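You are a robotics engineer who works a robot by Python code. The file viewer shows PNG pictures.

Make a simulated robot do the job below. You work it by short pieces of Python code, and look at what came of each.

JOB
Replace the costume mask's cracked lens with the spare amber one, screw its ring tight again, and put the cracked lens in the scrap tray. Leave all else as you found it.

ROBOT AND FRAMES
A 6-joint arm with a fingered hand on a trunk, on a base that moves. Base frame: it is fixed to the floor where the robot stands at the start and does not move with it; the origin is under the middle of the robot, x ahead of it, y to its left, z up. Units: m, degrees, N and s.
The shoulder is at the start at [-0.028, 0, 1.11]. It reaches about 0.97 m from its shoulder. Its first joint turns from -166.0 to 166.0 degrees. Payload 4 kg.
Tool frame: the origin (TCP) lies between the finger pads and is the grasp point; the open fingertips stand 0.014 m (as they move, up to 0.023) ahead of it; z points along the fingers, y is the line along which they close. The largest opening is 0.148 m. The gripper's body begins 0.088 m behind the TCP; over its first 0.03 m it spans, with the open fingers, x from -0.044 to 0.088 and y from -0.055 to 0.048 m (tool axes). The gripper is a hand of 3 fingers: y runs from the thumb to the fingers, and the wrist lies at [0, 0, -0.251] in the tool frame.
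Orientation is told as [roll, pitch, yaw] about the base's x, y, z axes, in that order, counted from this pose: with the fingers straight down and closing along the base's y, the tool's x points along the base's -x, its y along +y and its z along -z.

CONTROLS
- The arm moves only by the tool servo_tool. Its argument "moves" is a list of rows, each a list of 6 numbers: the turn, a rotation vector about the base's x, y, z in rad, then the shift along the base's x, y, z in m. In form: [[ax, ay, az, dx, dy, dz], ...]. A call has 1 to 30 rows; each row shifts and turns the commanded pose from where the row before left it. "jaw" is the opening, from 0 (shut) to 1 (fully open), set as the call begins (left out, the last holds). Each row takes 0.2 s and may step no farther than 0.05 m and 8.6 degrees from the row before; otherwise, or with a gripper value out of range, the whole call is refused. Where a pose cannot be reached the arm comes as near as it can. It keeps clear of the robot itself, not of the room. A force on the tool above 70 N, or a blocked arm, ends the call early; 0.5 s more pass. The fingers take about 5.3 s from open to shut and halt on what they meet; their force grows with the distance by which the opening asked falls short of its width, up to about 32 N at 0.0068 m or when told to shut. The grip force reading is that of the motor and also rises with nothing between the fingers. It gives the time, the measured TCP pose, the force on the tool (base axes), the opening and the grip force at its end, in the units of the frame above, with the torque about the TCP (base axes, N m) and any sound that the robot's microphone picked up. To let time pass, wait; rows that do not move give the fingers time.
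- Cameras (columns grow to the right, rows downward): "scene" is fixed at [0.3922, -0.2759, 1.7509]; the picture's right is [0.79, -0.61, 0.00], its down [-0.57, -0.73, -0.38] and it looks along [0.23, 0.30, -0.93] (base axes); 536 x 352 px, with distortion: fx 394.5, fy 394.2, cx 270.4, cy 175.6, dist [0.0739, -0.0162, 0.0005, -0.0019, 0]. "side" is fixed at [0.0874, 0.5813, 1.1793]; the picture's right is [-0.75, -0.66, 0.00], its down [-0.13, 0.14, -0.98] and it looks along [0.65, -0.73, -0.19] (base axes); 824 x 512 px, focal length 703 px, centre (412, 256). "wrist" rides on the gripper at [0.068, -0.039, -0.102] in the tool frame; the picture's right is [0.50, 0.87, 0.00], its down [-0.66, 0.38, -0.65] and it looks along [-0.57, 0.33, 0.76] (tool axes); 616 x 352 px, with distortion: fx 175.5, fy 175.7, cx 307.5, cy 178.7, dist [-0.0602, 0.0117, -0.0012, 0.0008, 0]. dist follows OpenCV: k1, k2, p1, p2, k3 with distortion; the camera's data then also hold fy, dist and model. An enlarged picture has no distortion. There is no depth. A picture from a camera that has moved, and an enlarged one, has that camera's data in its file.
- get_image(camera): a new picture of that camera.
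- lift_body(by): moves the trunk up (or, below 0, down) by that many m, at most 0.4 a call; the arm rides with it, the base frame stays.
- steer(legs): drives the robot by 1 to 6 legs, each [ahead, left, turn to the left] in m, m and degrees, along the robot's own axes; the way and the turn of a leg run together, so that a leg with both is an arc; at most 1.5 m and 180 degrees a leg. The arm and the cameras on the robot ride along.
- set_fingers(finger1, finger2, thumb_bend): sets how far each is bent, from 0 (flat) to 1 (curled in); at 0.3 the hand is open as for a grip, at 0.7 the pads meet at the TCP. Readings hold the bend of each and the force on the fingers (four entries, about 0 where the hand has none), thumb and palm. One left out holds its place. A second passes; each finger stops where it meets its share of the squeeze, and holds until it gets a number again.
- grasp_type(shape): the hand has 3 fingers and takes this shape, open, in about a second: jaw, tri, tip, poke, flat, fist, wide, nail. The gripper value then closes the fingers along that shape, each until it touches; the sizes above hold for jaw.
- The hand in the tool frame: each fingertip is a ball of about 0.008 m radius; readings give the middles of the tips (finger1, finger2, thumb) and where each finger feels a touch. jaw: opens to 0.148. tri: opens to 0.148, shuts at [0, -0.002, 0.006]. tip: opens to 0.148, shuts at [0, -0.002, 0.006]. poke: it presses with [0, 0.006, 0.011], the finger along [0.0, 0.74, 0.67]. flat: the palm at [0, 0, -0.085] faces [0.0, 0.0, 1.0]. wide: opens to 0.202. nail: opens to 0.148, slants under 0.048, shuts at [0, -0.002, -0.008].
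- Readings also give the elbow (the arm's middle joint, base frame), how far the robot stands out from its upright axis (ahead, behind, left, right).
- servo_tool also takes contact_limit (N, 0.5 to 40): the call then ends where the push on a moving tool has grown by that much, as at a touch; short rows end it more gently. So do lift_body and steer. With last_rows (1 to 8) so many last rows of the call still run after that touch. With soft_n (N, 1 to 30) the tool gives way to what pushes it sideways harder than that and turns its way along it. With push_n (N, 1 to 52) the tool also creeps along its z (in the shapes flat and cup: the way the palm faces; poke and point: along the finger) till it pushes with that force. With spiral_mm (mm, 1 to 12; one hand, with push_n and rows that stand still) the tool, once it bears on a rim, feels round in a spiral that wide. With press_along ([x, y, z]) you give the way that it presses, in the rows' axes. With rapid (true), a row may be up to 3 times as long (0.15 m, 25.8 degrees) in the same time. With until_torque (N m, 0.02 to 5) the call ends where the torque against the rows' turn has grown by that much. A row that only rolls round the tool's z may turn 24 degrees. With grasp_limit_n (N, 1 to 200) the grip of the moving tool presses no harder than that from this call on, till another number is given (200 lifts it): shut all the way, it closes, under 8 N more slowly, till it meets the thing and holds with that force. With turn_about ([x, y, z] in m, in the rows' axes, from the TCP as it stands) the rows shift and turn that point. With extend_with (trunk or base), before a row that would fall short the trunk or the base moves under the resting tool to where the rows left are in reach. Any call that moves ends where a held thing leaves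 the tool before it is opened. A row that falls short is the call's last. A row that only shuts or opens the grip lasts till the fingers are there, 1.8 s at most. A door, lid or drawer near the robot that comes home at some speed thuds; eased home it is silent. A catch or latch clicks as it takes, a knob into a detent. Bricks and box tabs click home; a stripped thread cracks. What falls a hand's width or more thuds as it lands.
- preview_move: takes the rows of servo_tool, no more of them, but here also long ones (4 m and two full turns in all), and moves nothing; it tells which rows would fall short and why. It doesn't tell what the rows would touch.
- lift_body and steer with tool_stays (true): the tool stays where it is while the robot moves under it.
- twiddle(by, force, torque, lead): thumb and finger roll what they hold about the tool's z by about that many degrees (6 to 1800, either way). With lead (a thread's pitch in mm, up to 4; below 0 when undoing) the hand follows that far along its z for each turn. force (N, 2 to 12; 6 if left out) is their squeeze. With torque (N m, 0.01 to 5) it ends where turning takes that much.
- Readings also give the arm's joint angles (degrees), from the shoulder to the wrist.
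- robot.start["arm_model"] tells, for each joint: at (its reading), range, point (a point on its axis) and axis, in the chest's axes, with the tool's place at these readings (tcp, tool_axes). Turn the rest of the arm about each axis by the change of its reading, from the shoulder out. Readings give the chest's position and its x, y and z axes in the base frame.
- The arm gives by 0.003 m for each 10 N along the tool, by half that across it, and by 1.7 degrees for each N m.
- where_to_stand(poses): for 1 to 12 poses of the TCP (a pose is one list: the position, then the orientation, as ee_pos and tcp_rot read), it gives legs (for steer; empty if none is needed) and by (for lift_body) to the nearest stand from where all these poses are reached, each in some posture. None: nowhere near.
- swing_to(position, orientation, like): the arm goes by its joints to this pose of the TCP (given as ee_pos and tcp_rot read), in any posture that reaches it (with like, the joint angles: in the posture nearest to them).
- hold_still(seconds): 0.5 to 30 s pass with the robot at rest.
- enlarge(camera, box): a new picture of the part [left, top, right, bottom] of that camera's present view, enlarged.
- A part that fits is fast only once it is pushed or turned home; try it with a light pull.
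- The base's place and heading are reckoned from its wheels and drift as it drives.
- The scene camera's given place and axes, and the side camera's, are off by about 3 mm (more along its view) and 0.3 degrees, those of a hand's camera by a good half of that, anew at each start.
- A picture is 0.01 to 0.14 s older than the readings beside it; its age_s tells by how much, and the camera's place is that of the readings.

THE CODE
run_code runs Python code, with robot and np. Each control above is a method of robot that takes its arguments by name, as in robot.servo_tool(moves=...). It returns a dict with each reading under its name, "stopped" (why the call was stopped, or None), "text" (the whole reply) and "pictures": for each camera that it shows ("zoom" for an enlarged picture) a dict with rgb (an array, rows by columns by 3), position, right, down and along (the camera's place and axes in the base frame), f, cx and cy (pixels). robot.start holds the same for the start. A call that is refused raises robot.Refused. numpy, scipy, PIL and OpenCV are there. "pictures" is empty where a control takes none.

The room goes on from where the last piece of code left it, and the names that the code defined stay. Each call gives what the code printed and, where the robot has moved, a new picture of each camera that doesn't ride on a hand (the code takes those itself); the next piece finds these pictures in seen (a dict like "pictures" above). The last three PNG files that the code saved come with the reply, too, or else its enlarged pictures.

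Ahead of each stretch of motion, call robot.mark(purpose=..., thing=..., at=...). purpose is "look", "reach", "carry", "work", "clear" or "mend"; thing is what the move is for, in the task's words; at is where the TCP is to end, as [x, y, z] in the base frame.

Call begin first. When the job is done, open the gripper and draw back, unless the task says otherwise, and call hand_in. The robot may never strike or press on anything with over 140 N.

Request:
begin()

```text
The code runs in /workdir/runs/start0.
time: 0.0
ee_pos: [0.3317, 0.198, 1.1083]
tcp_rot: [0.0, 0.0, 0.0]
force: [-1.3, 0.1, -0.4]
wrist_torque: [-0.02, 0.01, 0.02]
width: 0.1478
grasp_force: 0.1
shape: jaw
bend: [0.3, 0.3, 0.3]
finger forces: [0.0, 0.0, 0.0, 0.0, 0.1, 0.0]
fingertips: [[0.0713, 0.0414, 0.0055], [-0.0708, 0.041, 0.0063], [-0.0001, -0.0822, 0.0056]]
joint angles: [-31.6, -0.3, 0.0, 109.1, -4.9, 64.0, -56.5]
elbow: [0.0564, 0.0182, 1.4775]
trunk travel left (down, up): [-0.261, 0.056]
robot x, y, heading: [-0.0016, -0.0014, -0.1]
stands out: [0.414, 0.287, 0.358, 0.26]
chest position: [-0.0589, -0.0009, 1.1141]
chest axes: [[0.9893, 0.0, -0.1456], [0.0, 1.0, 0.0], [0.1456, 0.0, 0.9893]]
at 0 s; pictures: scene, side
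```

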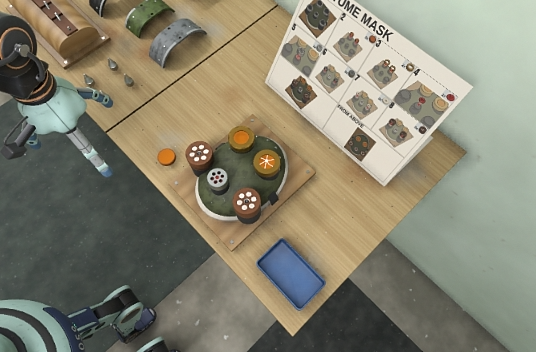

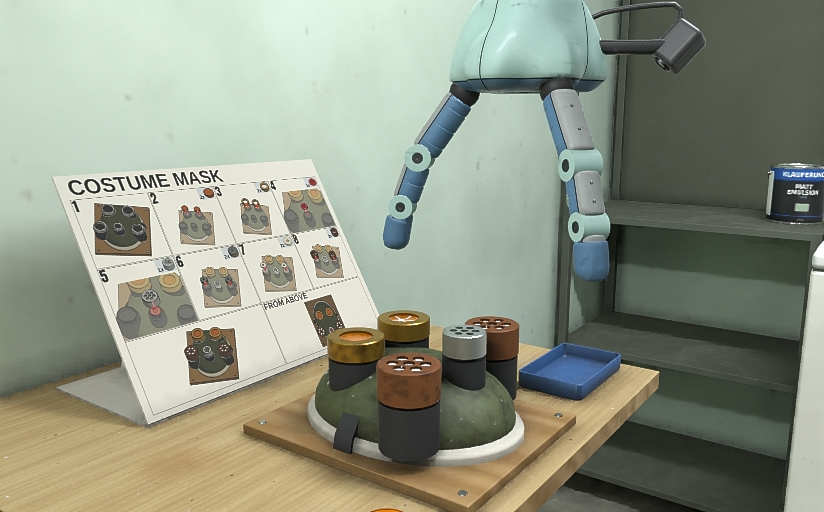

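```python
from PIL import Image
print(robot.start.keys())
print(robot.start['arm_model'])
def sv(p,name):
    Image.fromarray(p['rgb'].astype(np.uint8)).save(name)
def zoom(cam,box,name):
    r=robot.enlarge(camera=cam,box=box); p=r['pictures']['zoom']; sv(p,name); print(name,p['rgb'].shape,{k:v for k,v in p.items() if k!='rgb'}); return p
z1=zoom('scene',[145,110,325,255],'a.png')
z2=zoom('side',[40,150,400,430],'b.png')
z3=zoom('side',[290,290,550,480],'c.png')
```

```text
dict_keys(['stopped', 'text', 'time', 'ee_pos', 'tcp_rot', 'force', 'wrist_torque', 'width', 'grasp_force', 'shape', 'bend', 'finger forces', 'fingertips', 'joint angles', 'elbow', 'trunk travel left (down, up)', 'robot x, y, heading', 'stands out', 'chest position', 'chest axes', 'pictures', 'arm_model'])
{'at': [-31.61, -0.25, 0.0, 109.13, -4.88, 64.05, -56.53], 'range': [[-164.0, 164.0], [-84.0, 118.0], [0.0, 0.0], [2.0, 147.0], [-164.0, 164.0], [-115.0, 115.0], [-172.0, 172.0]], 'point': [[0.03, 0.0, -0.1675], [0.03, 0.0, 0.0], [0.0296, -0.0003, 0.1123], [0.061, 0.0191, 0.3746], [0.1606, 0.0804, 0.3748], [0.3499, 0.1969, 0.2987], [0.3602, 0.1969, 0.2295]], 'axis': [[0.0, 0.0, -1.0], [-0.5241, 0.8516, 0.0], [0.0, 0.0, 0.0], [-0.5241, 0.8516, 0.0], [0.8058, 0.4959, -0.3236], [-0.5457, 0.8341, -0.0804], [0.1458, 0.0, -0.9893]], 'slides': [False, False, False, False, False, False, False], 'tcp': [0.3865, 0.1969, 0.0507], 'tool_axes': [[-0.9893, 0.0, -0.1458], [0.0, 1.0, 0.0], [0.1458, 0.0, -0.9893]]}
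a.png (351, 536, 3) {'position': array([ 0.3922, -0.2759,  1.7509]), 'right': array([ 0.789 , -0.6144,  0.    ]), 'down': array([-0.5688, -0.7305, -0.378 ]), 'along': array([ 0.2322,  0.2982, -0.9258]), 'f': 957.1, 'cx': 352.5, 'cy': 158.8, 'age_s': 0.106}
b.png (512, 824, 3) {'position': array([0.0874, 0.5813, 1.1793]), 'right': array([-0.7474, -0.6644,  0.    ]), 'down': array([-0.1275,  0.1434, -0.9814]), 'along': array([ 0.6521, -0.7335, -0.1919]), 'f': 1286.1, 'cx': 753.4, 'cy': 193.8, 'age_s': 0.065}
c.png (512, 824, 3) {'position': array([0.0874, 0.5813, 1.1793]), 'right': array([-0.7474, -0.6644,  0.    ]), 'down': array([-0.1275,  0.1434, -0.9814]), 'along': array([ 0.6521, -0.7335, -0.1919]), 'f': 1895.4, 'cx': 390.4, 'cy': -91.6, 'age_s': 0.065}
at 0 s; pictures: a.png, b.png, c.png
```

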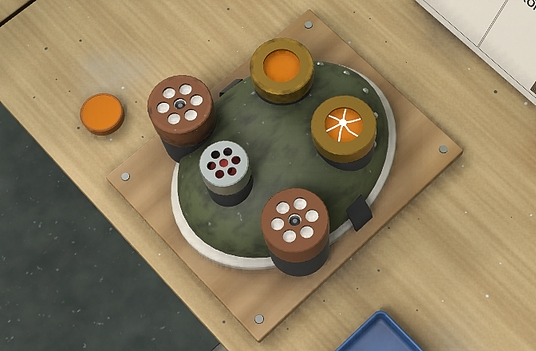

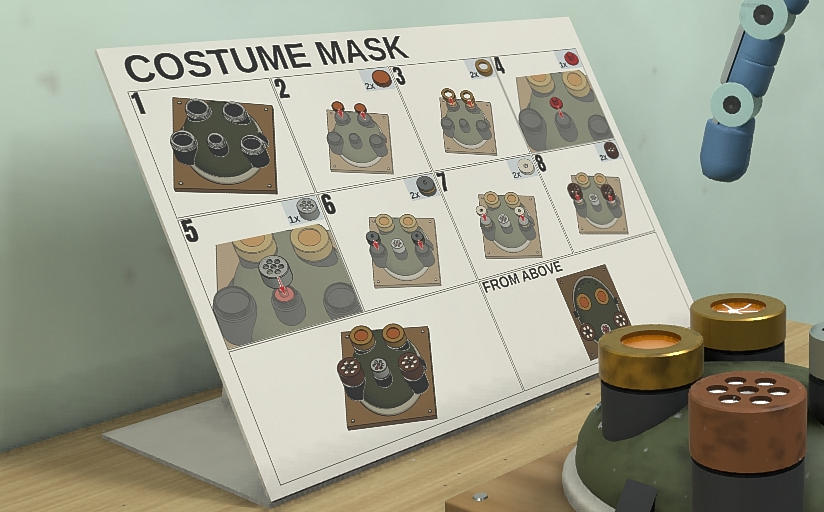

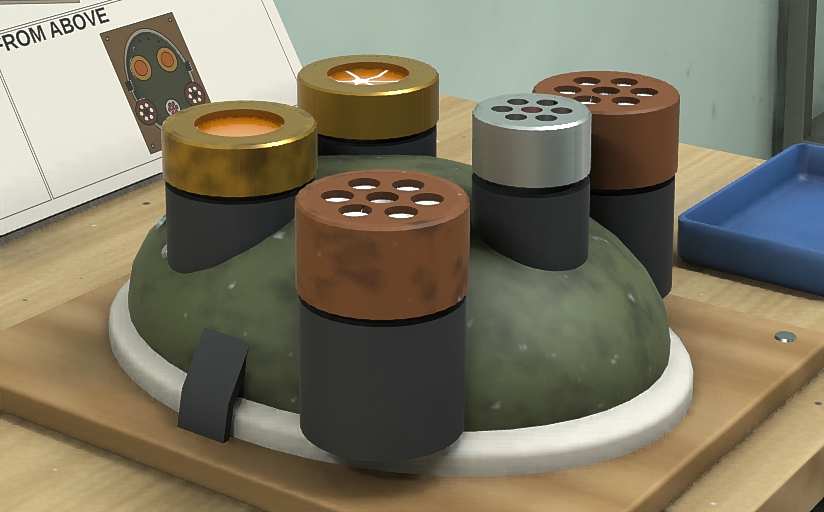

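```python
z4=zoom('side',[70,180,230,280],'a.png')
z5=zoom('side',[160,172,300,260],'b.png')
z6=zoom('scene',[290,0,420,100],'c.png')
```

```text
a.png (512, 824, 3) {'position': array([0.0874, 0.5813, 1.1793]), 'right': array([-0.7474, -0.6644,  0.    ]), 'down': array([-0.1275,  0.1434, -0.9814]), 'along': array([ 0.6521, -0.7335, -0.1919]), 'f': 3601.2, 'cx': 1753.4, 'cy': 389.1, 'age_s': 0.065}
b.png (512, 824, 3) {'position': array([0.0874, 0.5813, 1.1793]), 'right': array([-0.7474, -0.6644,  0.    ]), 'down': array([-0.1275,  0.1434, -0.9814]), 'along': array([ 0.6521, -0.7335, -0.1919]), 'f': 4092.2, 'cx': 1470.9, 'cy': 488.7, 'age_s': 0.065}
c.png (351, 536, 3) {'position': array([ 0.3922, -0.2759,  1.7509]), 'right': array([ 0.789 , -0.6144,  0.    ]), 'down': array([-0.5688, -0.7305, -0.378 ]), 'along': array([ 0.2322,  0.2982, -0.9258]), 'f': 1403.6, 'cx': -30.2, 'cy': 617.1, 'age_s': 0.106}
at 0 s; pictures: a.png, b.png, c.png
```

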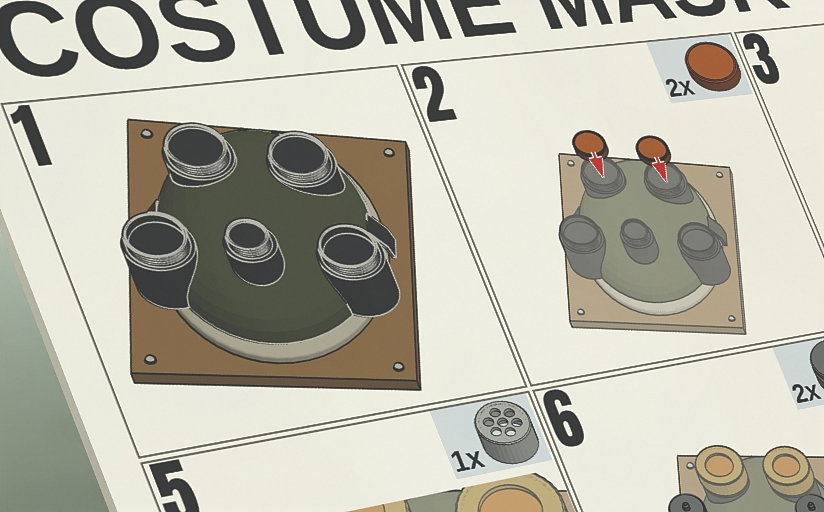

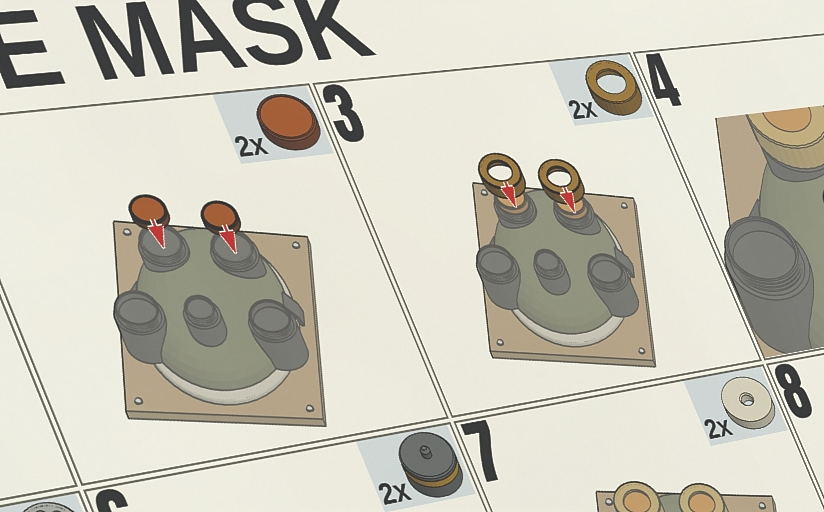

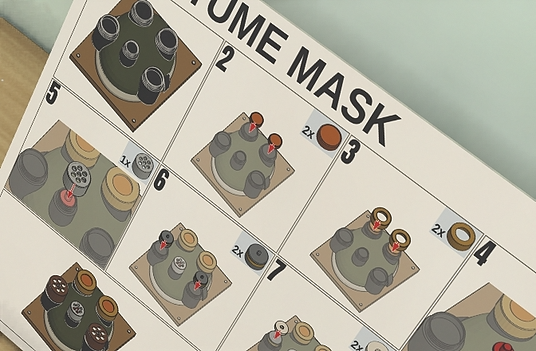

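```python
za=zoom('scene',[215,115,305,185],'a.png')
zb=zoom('side',[320,295,460,382],'b.png')
zc=zoom('scene',[140,128,230,187],'c.png')
```

```text
a.png (351, 536, 3) {'position': array([ 0.3922, -0.2759,  1.7509]), 'right': array([ 0.789 , -0.6144,  0.    ]), 'down': array([-0.5688, -0.7305, -0.378 ]), 'along': array([ 0.2322,  0.2982, -0.9258]), 'f': 1978.8, 'cx': 319.7, 'cy': 303.6, 'age_s': 0.106}
b.png (512, 824, 3) {'position': array([0.0874, 0.5813, 1.1793]), 'right': array([-0.7474, -0.6644,  0.    ]), 'down': array([-0.1275,  0.1434, -0.9814]), 'along': array([ 0.6521, -0.7335, -0.1919]), 'f': 4139.3, 'cx': 541.5, 'cy': -229.5, 'age_s': 0.065}
c.png (351, 536, 3) {'position': array([ 0.3922, -0.2759,  1.7509]), 'right': array([ 0.789 , -0.6144,  0.    ]), 'down': array([-0.5688, -0.7305, -0.378 ]), 'along': array([ 0.2322,  0.2982, -0.9258]), 'f': 2348.8, 'cx': 772.2, 'cy': 282.8, 'age_s': 0.106}
at 0 s; pictures: a.png, b.png, c.png
```

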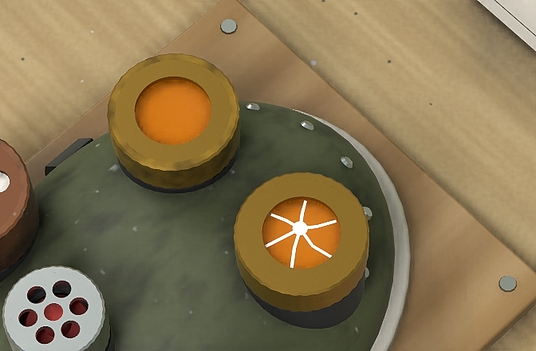

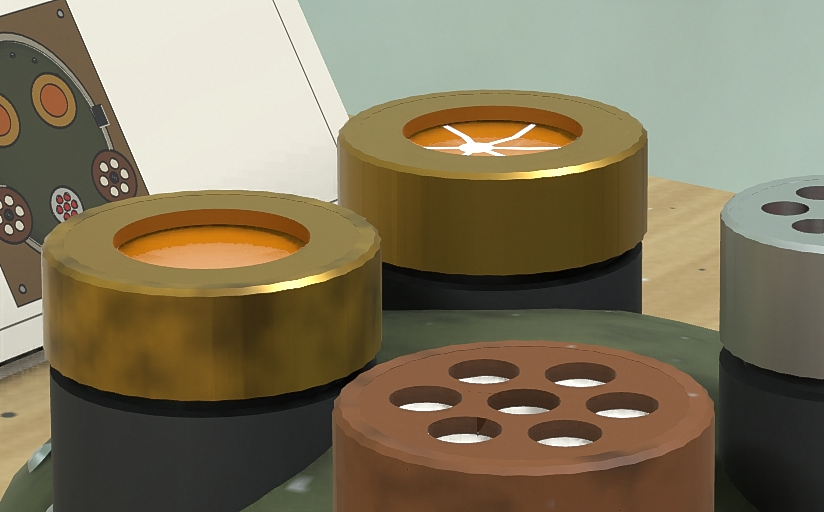

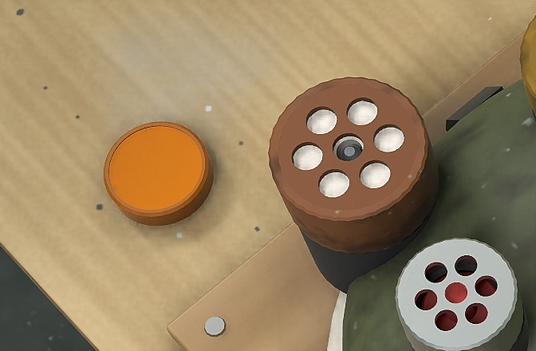

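```python
import cv2
def ray(p,u,v):
    if 'dist' in p and p['dist'] is not None and np.any(p['dist']):
        K=np.array([[p['f'],0,p['cx']],[0,p.get('fy',p['f']),p['cy']],[0,0,1]])
        x,y=cv2.undistortPoints(np.array([[[u,v]]],float),K,np.array(p['dist'],float))[0,0]
    else:
        x,y=(u-p['cx'])/p['f'],(v-p['cy'])/p.get('fy',p['f'])
    d=np.array(p['along'])+x*np.array(p['right'])+y*np.array(p['down'])
    return np.array(p['position'],float),d/np.linalg.norm(d)
def tri(*obs):
    A=np.zeros((3,3));b=np.zeros(3);rs=[]
    for p,u,v in obs:
        o,d=ray(p,u,v);M=np.eye(3)-np.outer(d,d);A+=M;b+=M@o;rs.append((o,M))
    X=np.linalg.solve(A,b)
    return X.round(4),[round(float(np.linalg.norm(M@(X-o))),4) for o,M in rs]
def onz(p,u,v,z):
    o,d=ray(p,u,v);return o+d*(z-o[2])/d[2]
def proj(p,X):
    X=np.atleast_2d(X)-np.array(p['position']);c=np.stack([X@p['right'],X@p['down'],X@p['along']],1)
    if 'dist' in p and p['dist'] is not None and np.any(p['dist']):
        K=np.array([[p['f'],0,p['cx']],[0,p.get('fy',p['f']),p['cy']],[0,0,1]])
        return cv2.projectPoints(c,np.zeros(3),np.zeros(3),K,np.array(p['dist'],float))[0][:,0]
    return np.stack([p['cx']+p['f']*c[:,0]/c[:,2],p['cy']+p.get('fy',p['f'])*c[:,1]/c[:,2]],1)
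print('cracked ring',tri((za,301.5,231.5),(zb,493,131)))
print('crack centre',tri((za,300.5,229),(zb,476,148)))
print('good ring',tri((za,173.5,110),(zb,211.5,238.5)))
print('filter L',tri((zc,348.5,147),(zb,523,402)))
print('valve',tri((z1,223.5,162),(z3,531,109)))
print('filter R',tri((z1,295,219),(z3,606,90)))
S=robot.start['pictures'];print({k:v for k,v in S['scene'].items() if k!='rgb'})
print('screw near L',tri((z1,125,176.5),(S['side'],462,493)))
print('screw far L',tri((z1,308,24.5),(S['side'],262,422.5)))
print('screw near R',tri((z1,259,319),(z3,785,337)))
zd=zoom('side',[330,440,470,512],'a.png')
ze=zoom('side',[500,320,680,420],'b.png')
zf=zoom('scene',[230,225,350,345],'c.png')
```

```text
cracked ring (array([0.6061, 0.0117, 0.9577]), [0.0002, 0.0002])
crack centre (array([0.6076, 0.0143, 0.9544]), [0.0006, 0.0006])
good ring (array([0.5974, 0.0949, 0.9575]), [0.0004, 0.0004])
filter L (array([0.5003, 0.1206, 0.9572]), [0.0004, 0.0004])
valve (array([0.4966, 0.0424, 0.9716]), [0.0002, 0.0002])
filter R (array([ 0.5168, -0.0344,  0.958 ]), [0.0001, 0.0001])
{'position': array([ 0.3922, -0.2759,  1.7509]), 'right': array([ 0.789 , -0.6144,  0.    ]), 'down': array([-0.5688, -0.7305, -0.378 ]), 'along': array([ 0.2322,  0.2982, -0.9258]), 'f': 394.5, 'cx': 270.4, 'cy': 175.6, 'fy': 394.2, 'dist': array([ 0.0739, -0.0162,  0.0005, -0.0019,  0.    ]), 'model': 'radial', 'age_s': 0.106}
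screw near L (array([0.4253, 0.1353, 0.8611]), [0.0006, 0.0006])
screw far L (array([0.6734, 0.1623, 0.8607]), [0.0005, 0.0005])
screw near R (array([ 0.4464, -0.0636,  0.8614]), [0.0003, 0.0003])
a.png (512, 824, 3) {'position': array([0.0874, 0.5813, 1.1793]), 'right': array([-0.7474, -0.6644,  0.    ]), 'down': array([-0.1275,  0.1434, -0.9814]), 'along': array([ 0.6521, -0.7335, -0.1919]), 'f': 4139.7, 'cx': 482.6, 'cy': -994.7, 'age_s': 0.065}
b.png (512, 824, 3) {'position': array([0.0874, 0.5813, 1.1793]), 'right': array([-0.7474, -0.6644,  0.    ]), 'down': array([-0.1275,  0.1434, -0.9814]), 'along': array([ 0.6521, -0.7335, -0.1919]), 'f': 3219.8, 'cx': -402.8, 'cy': -265.9, 'age_s': 0.065}
c.png (351, 536, 3) {'position': array([ 0.3922, -0.2759,  1.7509]), 'right': array([ 0.789 , -0.6144,  0.    ]), 'down': array([-0.5688, -0.7305, -0.378 ]), 'along': array([ 0.2322,  0.2982, -0.9258]), 'f': 1173.6, 'cx': 209.7, 'cy': -146.7, 'age_s': 0.106}
at 0 s; pictures: a.png, b.png, c.png
```

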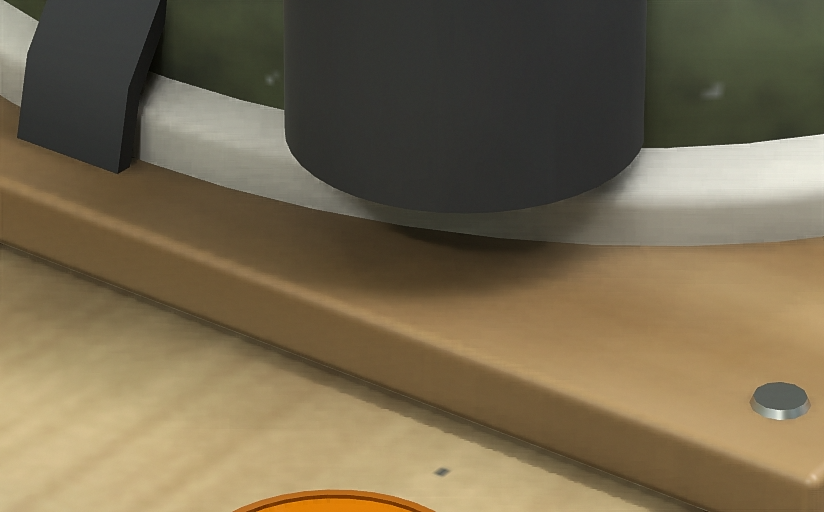

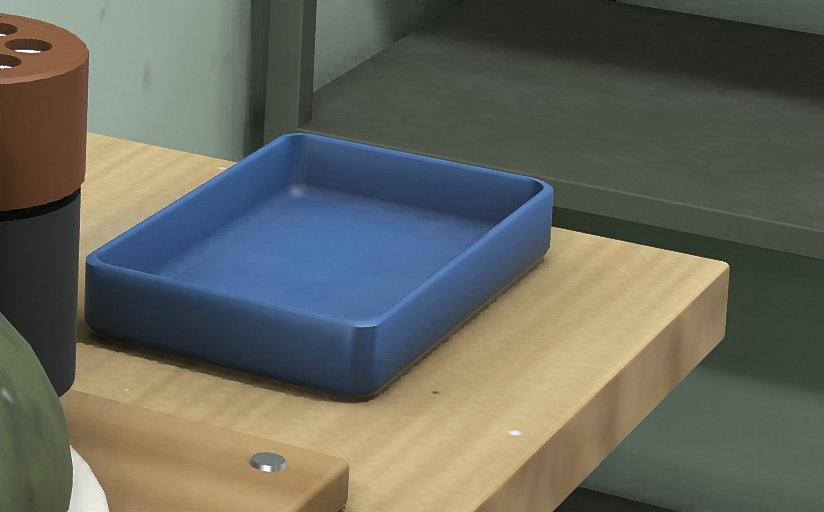

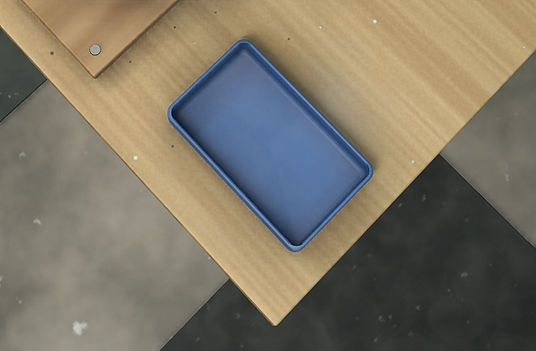

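```python
print('table corner',tri((zf,275,325),(ze,729,263)))
print('table speck',tri((zf,135.5,158),(ze,515,433)), tri((zf,172.5,146),(ze,435,392.5)), tri((zc,240.5,143),(zd,442,471.5)))
for a,b in [((168,113),(366,326)),((244,40),(88,260)),((374,170),(295,133)),((295,251),(551,184))]:
    print('tray',tri((zf,*a),(ze,*b)))
# ring diameter
C=np.array([0.6061,0.0117,0.9577])
dep=(C-zb['position'])@zb['along']; print('ring dia',(648-338)/zb['f']*dep,'hole',(583-403)/zb['f']*dep)
print('ring height', (274-177)/zb['f']*dep/ (0.98))
for z in [0.853,0.855,0.857,0.859,0.861]:
    c=onz(zc,156,169.5,z); 
    r=np.linalg.norm(onz(zc,104,172,z)-onz(zc,208.5,167,z))/2
    th=np.linspace(0,2*np.pi,200);P=c+r*np.stack([np.cos(th),np.sin(th),0*th],1);uv=proj(zd,P)
    print(z,c.round(4),round(2*r,4),uv[uv[:,1].argmin()])
r=robot.get_image(camera='wrist'); w0=r['pictures']['wrist']; sv(w0,'a.png'); print({k:v for k,v in w0.items() if k!='rgb'})
zg=zoom('scene',[136,137,196,177],'b.png')
for yaw in [-150,-90,0,90,150]:
    print(yaw,robot.where_to_stand(poses=[[0.606,0.012,0.95,0,0,yaw],[0.606,0.012,1.03,0,0,yaw],[0.46,0.215,0.85,0,0,yaw],[0.51,-0.19,0.86,0,0,yaw],[0.63,-0.14,0.86,0,0,yaw]])['text'])
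```

```text
table corner (array([ 0.4319, -0.3007,  0.8492]), [0.0001, 0.0001])
table speck (array([ 0.4228, -0.146 ,  0.849 ]), [0.0001, 0.0001]) (array([ 0.4501, -0.1561,  0.8492]), [0.0001, 0.0001]) (array([0.4652, 0.1864, 0.8635]), [0.0153, 0.0153])
tray (array([ 0.4608, -0.1376,  0.8702]), [0.0003, 0.0003])
tray (array([ 0.5398, -0.1292,  0.8709]), [0.0006, 0.0006])
tray (array([ 0.5537, -0.2632,  0.8714]), [0.0004, 0.0004])
tray (array([ 0.4734, -0.2707,  0.8713]), [0.0004, 0.0004])
ring dia 0.05980648469547991 hole 0.03472634595221415
ring height 0.019095553046285553
0.853 [0.4443 0.2135 0.853 ] 0.0438 [326.2600983  541.95138093]
0.855 [0.4442 0.2124 0.855 ] 0.0438 [332.05411452 526.4115358 ]
0.857 [0.4441 0.2113 0.857 ] 0.0437 [337.84236622 510.8871514 ]
0.859 [0.4439 0.2102 0.859 ] 0.0436 [343.62486201 495.37820466]
0.861 [0.4438 0.2091 0.861 ] 0.0435 [349.40161046 479.88467257]
{'position': array([0.264 , 0.1599, 1.2095]), 'right': array([-0.5001,  0.8659, -0.    ]), 'down': array([0.6558, 0.3788, 0.653 ]), 'along': array([ 0.5655,  0.3265, -0.7573]), 'f': 175.5, 'cx': 307.5, 'cy': 178.7, 'fy': 175.7, 'dist': array([-0.0602,  0.0117, -0.0012,  0.0008,  0.    ]), 'model': 'radial', 'age_s': 0.028}
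b.png (351, 536, 3) {'position': array([ 0.3922, -0.2759,  1.7509]), 'right': array([ 0.789 , -0.6144,  0.    ]), 'down': array([-0.5688, -0.7305, -0.378 ]), 'along': array([ 0.2322,  0.2982, -0.9258]), 'f': 3473.8, 'cx': 1179.7, 'cy': 338.9, 'age_s': 0.106}
-150 legs: [[0.15, 0.0, 0.0]]
by: 0.0
-90 legs: [[0.15, 0.0, 0.0]]
by: 0.0
0 legs: [[0.15, 0.0, 0.0]]
by: 0.0
90 legs: [[0.15, -0.075, 0.0]]
by: 0.0
150 legs: [[0.15, 0.0, 0.0]]
by: 0.0
at 0 s; pictures: scene, side, a.png, b.png
```

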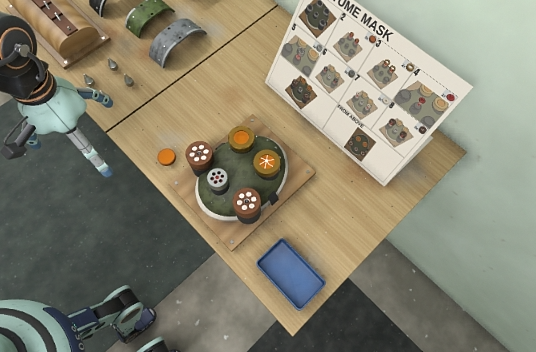

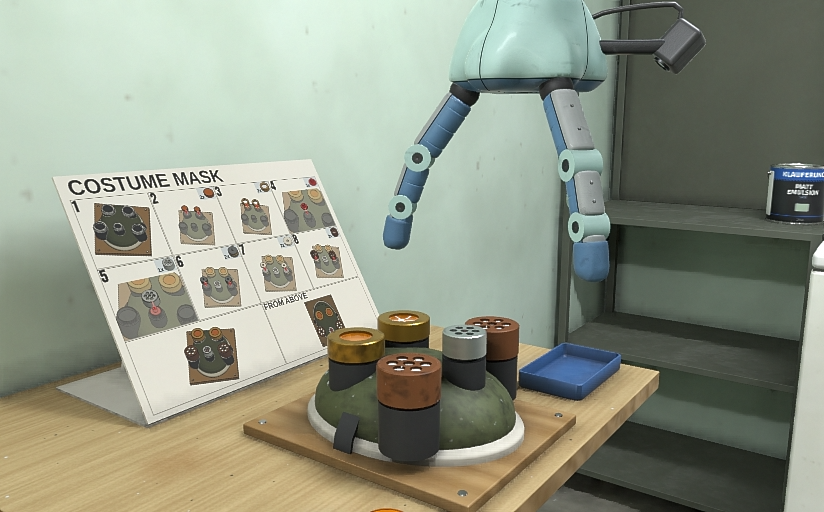

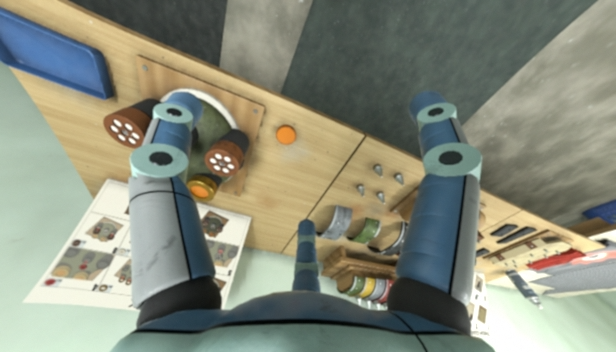

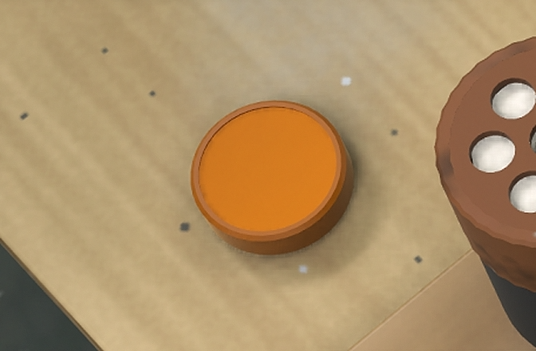

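```python
from scipy.spatial.transform import Rotation as Rot
R0=np.array([[-1,0,0],[0,1,0],[0,0,-1.]])
def Rtool(rpy): return Rot.from_euler('xyz',rpy,degrees=True).as_matrix()@R0
p0=np.array(robot.start['ee_pos'])
def prev(pts,p=p0,y=0):
    rows=[]
    for q in pts:
        n=max(1,int(np.ceil(abs(q[3]-y)/100)))
        for i in range(n): rows.append([0,0,np.radians(q[3]-y)/n,*((np.array(q[:3])-p)/n)])
        p=np.array(q[:3]);y=q[3]
    print(robot.preview_move(moves=[[float(a) for a in r] for r in rows])['text'])
prev([[0.606,0.012,1.0,-245],[0.606,0.012,0.953,-245],[0.606,0.012,0.956,50],[0.606,0.012,1.01,50],[0.61,-0.14,1.0,6],[0.61,-0.14,0.865,6],[0.51,-0.2,0.865,6],[0.444,0.21,1.0,6],[0.444,0.21,0.86,-100],[0.54,0.25,0.86,-100]])
print('sheet', onz(S['scene'],265,81,0.849),onz(S['scene'],384,186,0.849), tri((S['scene'],473,85),(S['side'],313,159)))
print('wheel',onz(S['scene'],155,318,0.05))
def tips(r):
    return np.array(r['ee_pos'])+np.array(r['fingertips'])@Rtool(r['tcp_rot']).T
def draw(p,name,balls=[],circles=[],scale=1):
    im=np.ascontiguousarray(p['rgb'].astype(np.uint8))
    if scale!=1: im=cv2.resize(im,None,fx=scale,fy=scale,interpolation=cv2.INTER_CUBIC)
    f=lambda uv:((uv+0.5)*scale-0.5)
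    for X,rad in balls:
        uv=f(proj(p,X)[0]); rr=rad*p['f']/((X-p['position'])@p['along'])*scale
        cv2.circle(im,(int(uv[0]*16),int(uv[1]*16)),int(rr*16),(255,0,0),1,cv2.LINE_AA,4)
    for X,rad in circles:
        th=np.linspace(0,2*np.pi,90);uv=f(proj(p,np.array(X)+rad*np.stack([np.cos(th),np.sin(th),0*th],1)))
        cv2.polylines(im,[(uv*16).astype(np.int32)],True,(0,255,255),1,cv2.LINE_AA,4)
    Image.fromarray(im).save(name)
zh=zoom('side',[360,60,720,290],'a.png')
draw(zh,'a.png',balls=[(t,0.008) for t in tips(robot.start)])
zi=zoom('scene',[0,75,160,185],'b.png')
draw(zi,'b.png',balls=[(t,0.008) for t in tips(robot.start)],scale=2)
draw(w0,'c.png',balls=[(t,0.008) for t in tips(robot.start)],circles=[([0.4439,0.2098,0.8597],0.0218),([0.5974,0.0949,0.9575],0.03),([0.5003,0.1206,0.9572],0.029)],scale=2)
```

```text
every row is in reach
fingertips at the last pose, as now bent (base frame): [[0.593, 0.312, 0.854], [0.568, 0.172, 0.854], [0.459, 0.263, 0.854]]
sheet [0.77814261 0.24351454 0.849     ] [ 0.81967156 -0.17671247  0.849     ] (array([ 0.9626, -0.1618,  1.1167]), [0.002, 0.002])
wheel [0.07651702 0.06939733 0.05      ]
a.png (512, 824, 3) {'position': array([0.0874, 0.5813, 1.1793]), 'right': array([-0.7474, -0.6644,  0.    ]), 'down': array([-0.1275,  0.1434, -0.9814]), 'along': array([ 0.6521, -0.7335, -0.1919]), 'f': 1565.7, 'cx': 127.1, 'cy': 436.3, 'age_s': 0.065}
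b.png (351, 536, 3) {'position': array([ 0.3922, -0.2759,  1.7509]), 'right': array([ 0.789 , -0.6144,  0.    ]), 'down': array([-0.5688, -0.7305, -0.378 ]), 'along': array([ 0.2322,  0.2982, -0.9258]), 'f': 1270.8, 'cx': 864.4, 'cy': 320.8, 'age_s': 0.106}
at 0 s; pictures: scene, side, a.png, b.png, c.png
```

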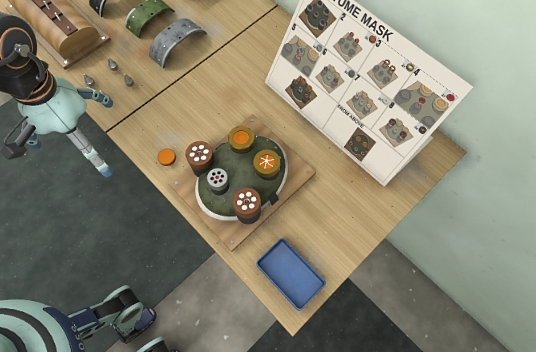

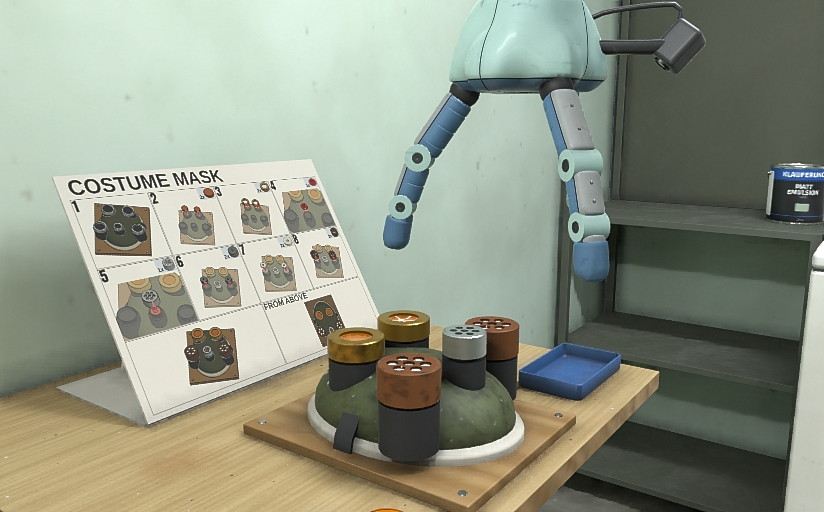

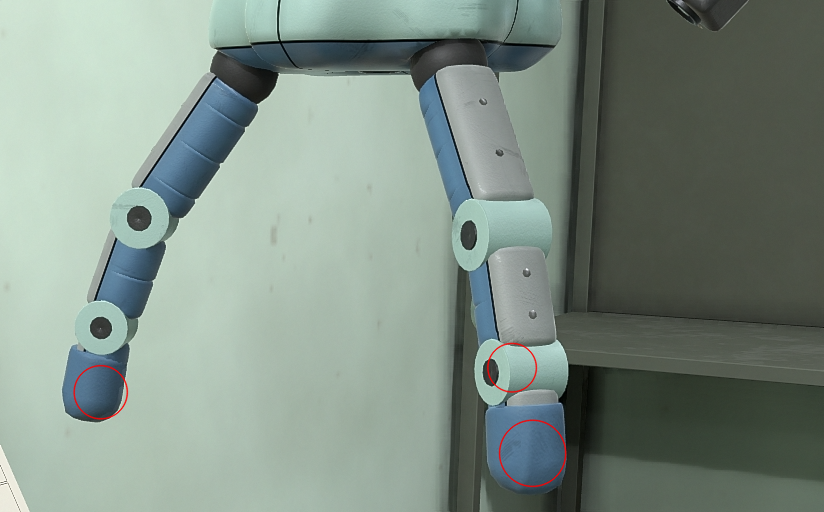

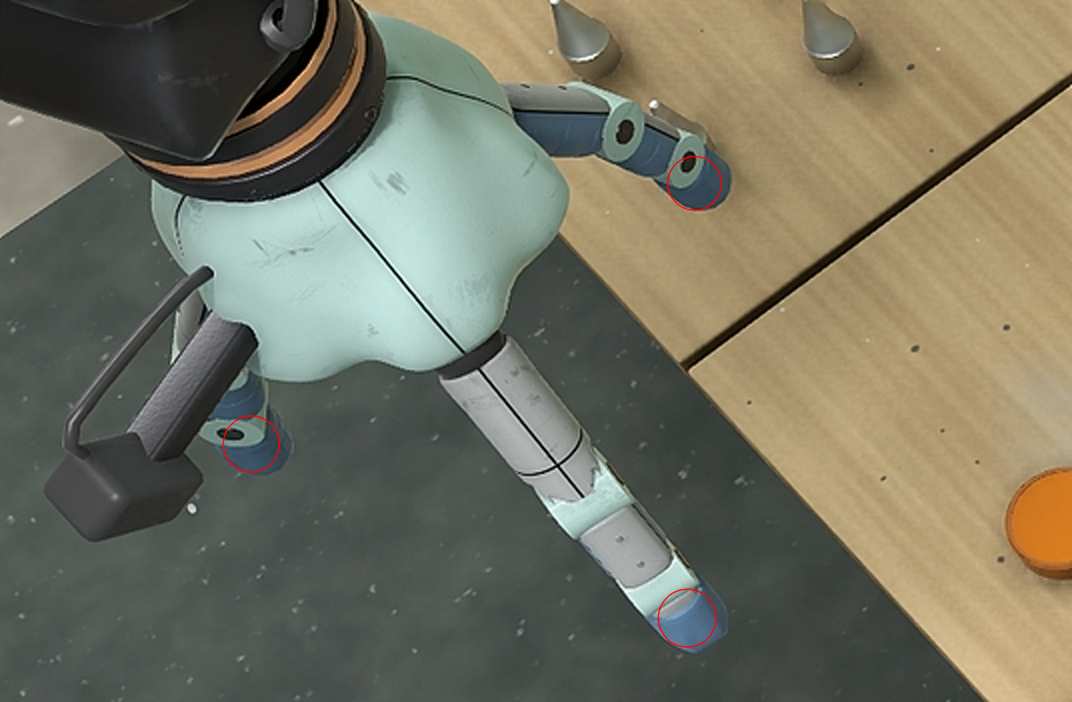

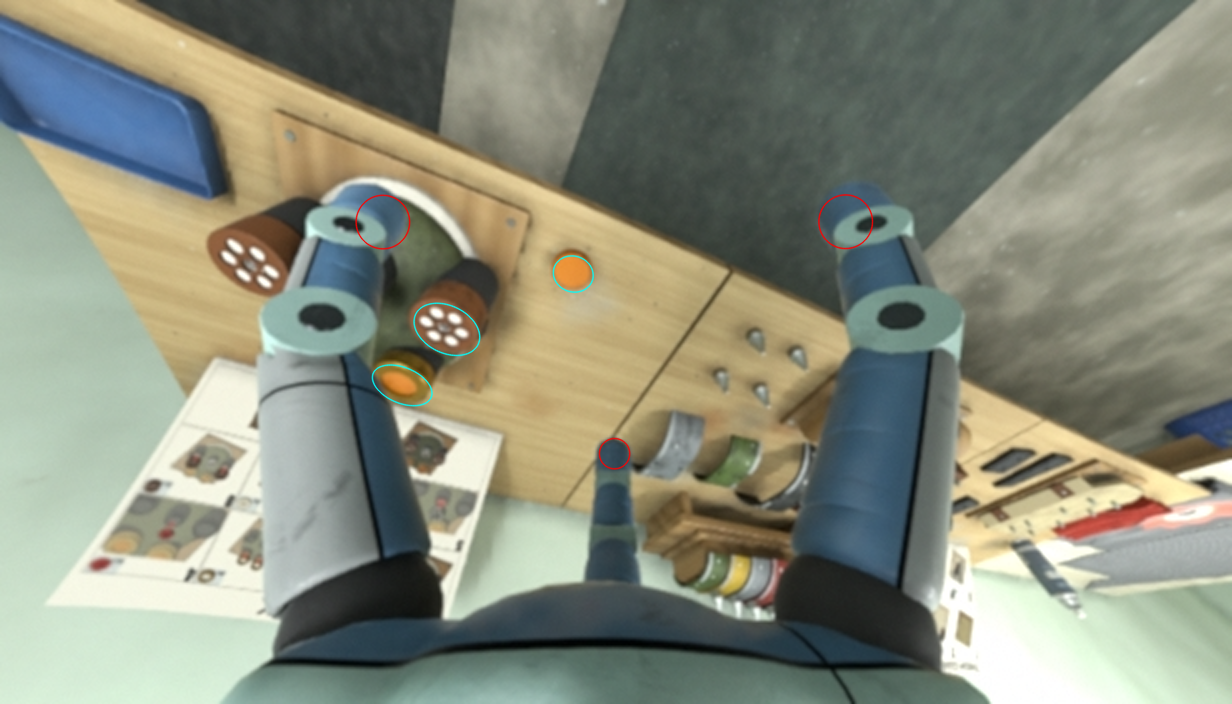

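```python
st={'r':robot.start,'yaw':0.0}
def upd(r,dyaw=0):
    y=r['tcp_rot'][2]; g=-(r['joint angles'][0]+r['joint angles'][6])-89
    st['yaw']=y+360*round((g-y)/360); st['r']=r
    return r
def brief(r):
    print('t',r['time'],'pos',r['ee_pos'],'rot',r['tcp_rot'],'yaw',round(st['yaw'],1),'F',r['force'],'T',r['wrist_torque'],'w',r['width'],'g',r['grasp_force'],'ff',r['finger forces'],'stop',r['stopped'],{k:v for k,v in r.items() if k not in robot.start})
def servo(rows,**k):
    r=upd(robot.servo_tool(moves=[[float(a) for a in x] for x in rows],**k)); brief(r); return r
def ease(n):
    w=np.ones(n); m=min(2,n//2)
    for i in range(m): w[i]=w[-1-i]=(i+1)/(m+1)
    return w/w.sum()
def go(pos,yaw=None,step=0.035,nmin=1,**k):
    d=np.array(pos)-np.array(st['r']['ee_pos']); dy=0 if yaw is None else yaw-st['yaw']
    n=nmin
    while ease(n).max()*np.linalg.norm(d)>step or ease(n).max()*abs(dy)>8.58: n+=1
    return servo([[0,0,np.radians(dy)*w,*(d*w)] for w in ease(n)],**k)
robot.mark(purpose='reach',thing="the cracked lens's ring",at=[0.606,0.012,0.954])
r=go([0.606,0.012,0.995],-239,jaw=0.52)
print(r['text'])
w1=robot.get_image(camera='wrist')['pictures']['wrist']
draw(w1,'a.png',balls=[(t,0.008) for t in tips(r)],circles=[(C,0.03),(C,0.01736),([0.5974,0.0949,0.9575],0.03)],scale=2)
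s1=zoom('side',[300,220,510,350],'b.png'); draw(s1,'b.png',balls=[(t,0.008) for t in tips(r)])
w1z=zoom('wrist',[205,50,410,167],'c.png'); draw(w1z,'c.png',circles=[(C,0.03),(C,0.01736)],scale=2)
```

```text
t 6.3 pos [0.6045, 0.0119, 0.9961] rot [0.2, 0.1, 120.8] yaw -239.2 F [0.2, -0.1, -0.3] T [-0.01, 0.01, -0.01] w 0.0769 g 0.0 ff [0.0, 0.0, 0.0, 0.0, 0.0, 0.0] stop None {"joints allow a turn about the tool's z of": [20.0, -320.0]}
time: 6.3
ee_pos: [0.6045, 0.0119, 0.9961]
tcp_rot: [0.2, 0.1, 120.8]
force: [0.2, -0.1, -0.3]
wrist_torque: [-0.01, 0.01, -0.01]
width: 0.0769
grasp_force: 0.0
shape: jaw
bend: [0.49, 0.49, 0.49]
finger forces: [0.0, 0.0, 0.0, 0.0, 0.0, 0.0]
fingertips: [[0.0403, 0.0234, 0.0058], [-0.0403, 0.0228, 0.0066], [-0.0007, -0.0465, 0.0059]]
joint angles: [-1.2, 38.5, 0.0, 64.7, -0.3, 68.6, 150.5]
elbow: [0.2715, 0.0031, 1.3373]
joints allow a turn about the tool's z of: [20.0, -320.0]
trunk travel left (down, up): [-0.261, 0.056]
robot x, y, heading: [-0.0016, -0.0014, -0.1]
stands out: [0.703, 0.287, 0.358, 0.26]
chest position: [-0.0587, -0.001, 1.1142]
chest axes: [[0.9893, 0.0, -0.1458], [0.0, 1.0, 0.0001], [0.1458, -0.0001, 0.9893]]
b.png (512, 824, 3) {'position': array([0.0874, 0.5813, 1.1793]), 'right': array([-0.7474, -0.6644,  0.    ]), 'down': array([-0.1275,  0.1434, -0.9814]), 'along': array([ 0.6521, -0.7335, -0.1919]), 'f': 2759.8, 'cx': 439.5, 'cy': 142.2, 'age_s': 0.099}
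c.png (353, 616, 3) {'position': array([ 0.6751, -0.0256,  1.0983]), 'right': array([-0.4877, -0.873 ,  0.0044]), 'down': array([-0.658 ,  0.371 ,  0.6553]), 'along': array([-0.5737,  0.3168, -0.7554]), 'f': 503.3, 'cx': 308.6, 'cy': 386.0, 'age_s': 0.029}
at 6 s; pictures: scene, side, a.png, b.png, c.png
```

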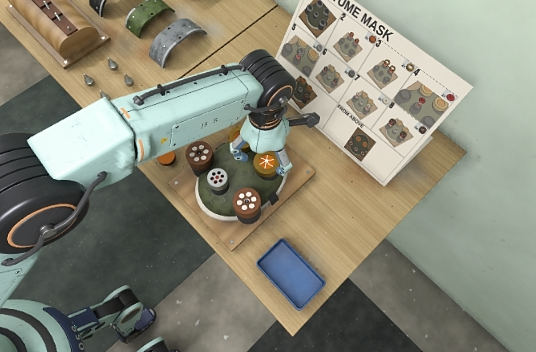

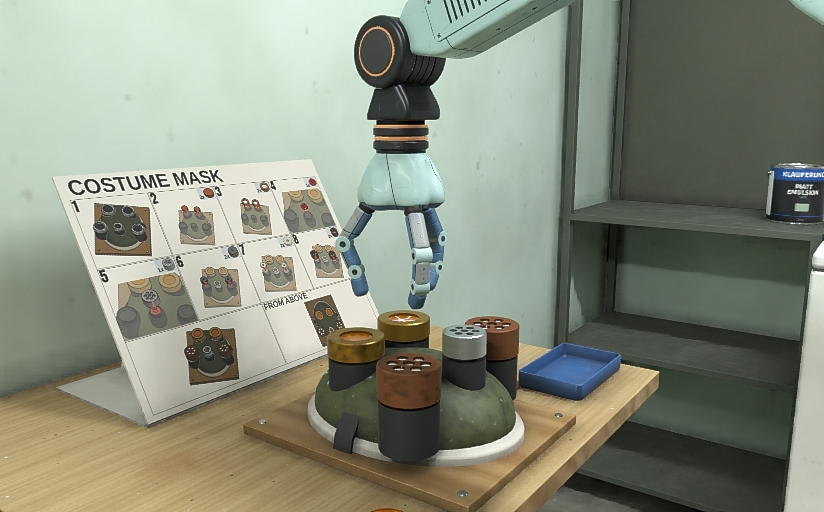

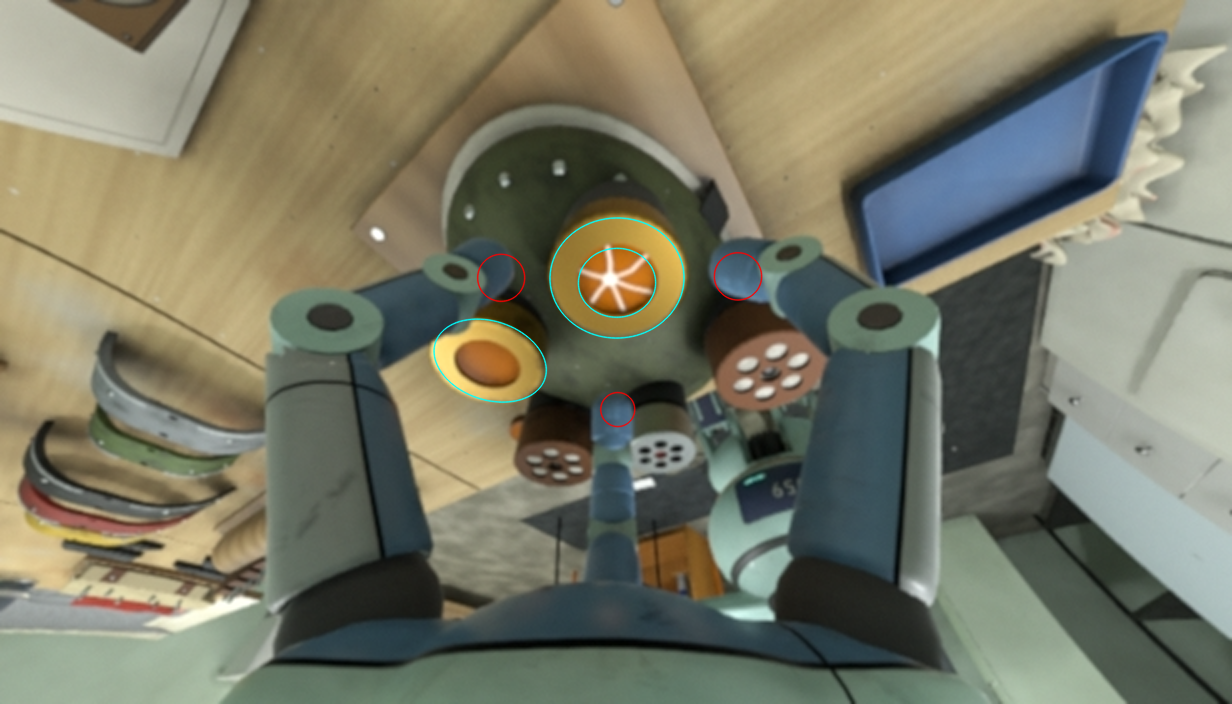

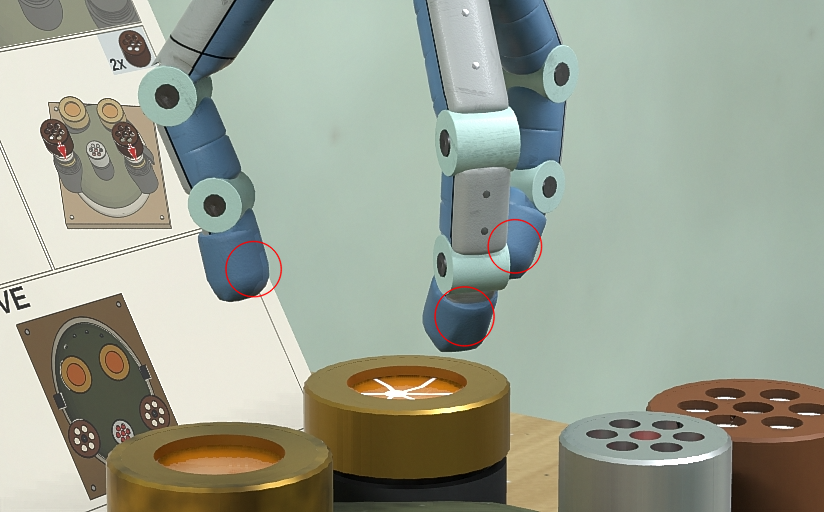

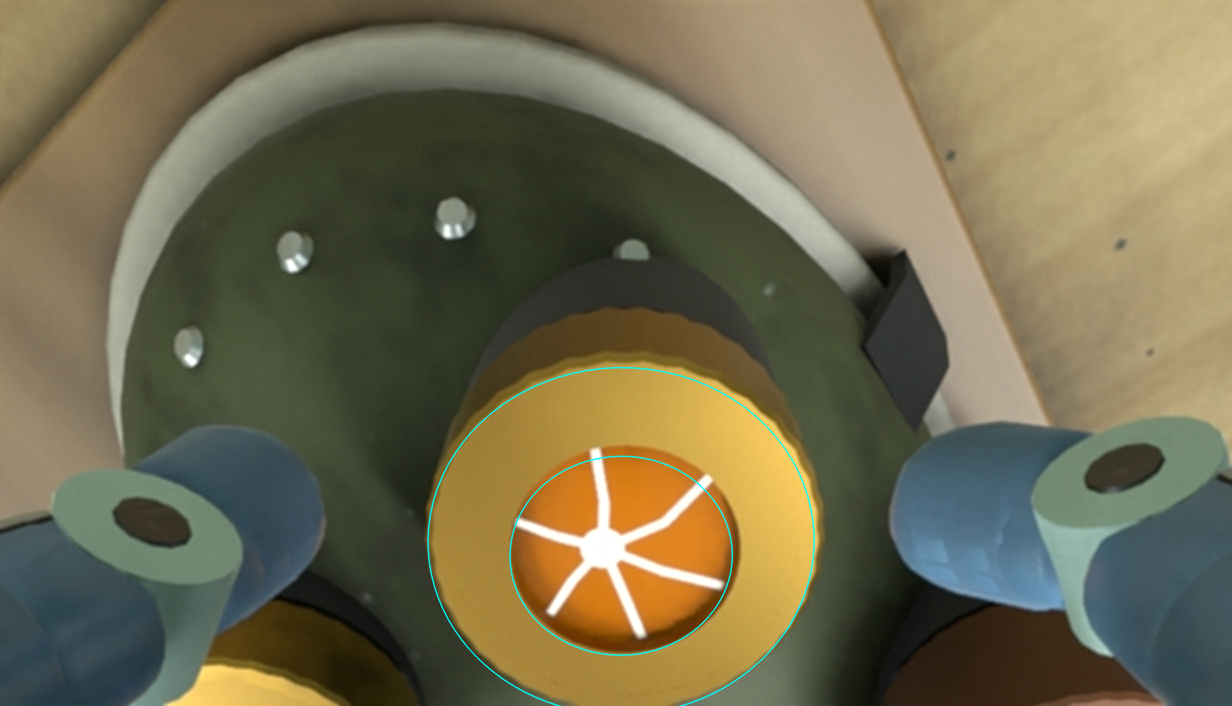

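```python
N=np.array([0.6065,0.0107])
r=go([N[0]-0.0007,N[1],0.9555],-239,step=0.014)
wq=zoom('wrist',[205,110,410,227],'a.png')
print(r['fingertips'])
if np.linalg.norm(r['force'])<4 and np.linalg.norm(np.array(r['ee_pos'][:2])-N)<0.0015:
    r=servo([[0]*6],jaw=0.0,grasp_limit_n=28)
    print(r['text'])
w2z=zoom('wrist',[205,110,410,227],'c.png'); draw(w2z,'c.png',balls=[(t,0.008) for t in tips(r)],circles=[([*N,0.9577],0.03),([*N,0.9577],0.01736)],scale=2)
s2=zoom('side',[320,270,490,376],'b.png'); draw(s2,'b.png',balls=[(t,0.008) for t in tips(r)])
```

```text
t 7.4 pos [0.6073, 0.0108, 0.9552] rot [0.2, 0.1, 120.9] yaw -239.1 F [1.0, 0.0, 0.1] T [-0.01, 0.03, -0.01] w 0.0769 g 0.1 ff [0.0, 0.0, 0.0, 0.1, 0.0, 0.1] stop None {"joints allow a turn about the tool's z of": [20.0, -320.0]}
a.png (353, 616, 3) {'position': array([ 0.6764, -0.0265,  1.0577]), 'right': array([-0.486 , -0.8739,  0.0038]), 'down': array([-0.6595,  0.3696,  0.6546]), 'along': array([-0.5735,  0.3156, -0.756 ]), 'f': 512.9, 'cx': 308.4, 'cy': 206.8, 'age_s': 0.025}
[[0.0403, 0.0234, 0.0058], [-0.0403, 0.0228, 0.0066], [-0.0007, -0.0465, 0.0059]]
t 9.6 pos [0.6074, 0.011, 0.955] rot [0.2, 0.1, 120.8] yaw -239.2 F [-0.2, 0.3, 0.8] T [-0.02, 0.04, -0.02] w 0.053 g 28.5 ff [25.4, 24.6, 0.0, 0.0, 25.7, 0.0] stop None {'mean force': [0.18, -0.2, -0.13], 'touch': [[0.0275, 0.0154, 0.0053], [-0.0265, 0.0162, 0.0049], [-0.0015, -0.0272, 0.0048]], "joints allow a turn about the tool's z of": [20.0, -320.0]}
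time: 9.6
ee_pos: [0.6074, 0.011, 0.955]
tcp_rot: [0.2, 0.1, 120.8]
force: [-0.2, 0.3, 0.8]
mean force: [0.18, -0.2, -0.13]
wrist_torque: [-0.02, 0.04, -0.02]
width: 0.053
grasp_force: 28.5
shape: jaw
bend: [0.55, 0.56, 0.56]
finger forces: [25.4, 24.6, 0.0, 0.0, 25.7, 0.0]
fingertips: [[0.0316, 0.0177, 0.0048], [-0.03, 0.0173, 0.0052], [-0.0006, -0.0308, 0.0053]]
touch: [[0.0275, 0.0154, 0.0053], [-0.0265, 0.0162, 0.0049], [-0.0015, -0.0272, 0.0048]]
joint angles: [-1.1, 41.1, 0.0, 66.7, -0.4, 64.0, 150.5]
elbow: [0.2802, 0.0067, 1.3243]
joints allow a turn about the tool's z of: [20.0, -320.0]
trunk travel left (down, up): [-0.261, 0.056]
robot x, y, heading: [-0.0016, -0.0014, -0.1]
stands out: [0.705, 0.287, 0.358, 0.26]
chest position: [-0.0587, -0.0009, 1.1142]
chest axes: [[0.9893, 0.0, -0.1458], [0.0, 1.0, 0.0], [0.1458, 0.0, 0.9893]]
c.png (353, 616, 3) {'position': array([ 0.6765, -0.0264,  1.0576]), 'right': array([-0.4874, -0.8732,  0.0042]), 'down': array([-0.6593,  0.371 ,  0.654 ]), 'along': array([-0.5727,  0.316 , -0.7565]), 'f': 512.9, 'cx': 308.4, 'cy': 206.8, 'age_s': 0.031}
b.png (512, 824, 3) {'position': array([0.0874, 0.5813, 1.1793]), 'right': array([-0.7474, -0.6644,  0.    ]), 'down': array([-0.1275,  0.1434, -0.9814]), 'along': array([ 0.6521, -0.7335, -0.1919]), 'f': 3397.3, 'cx': 445.8, 'cy': -67.6, 'age_s': 0.101}
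at 10 s; pictures: scene, side, a.png, c.png, b.png
```

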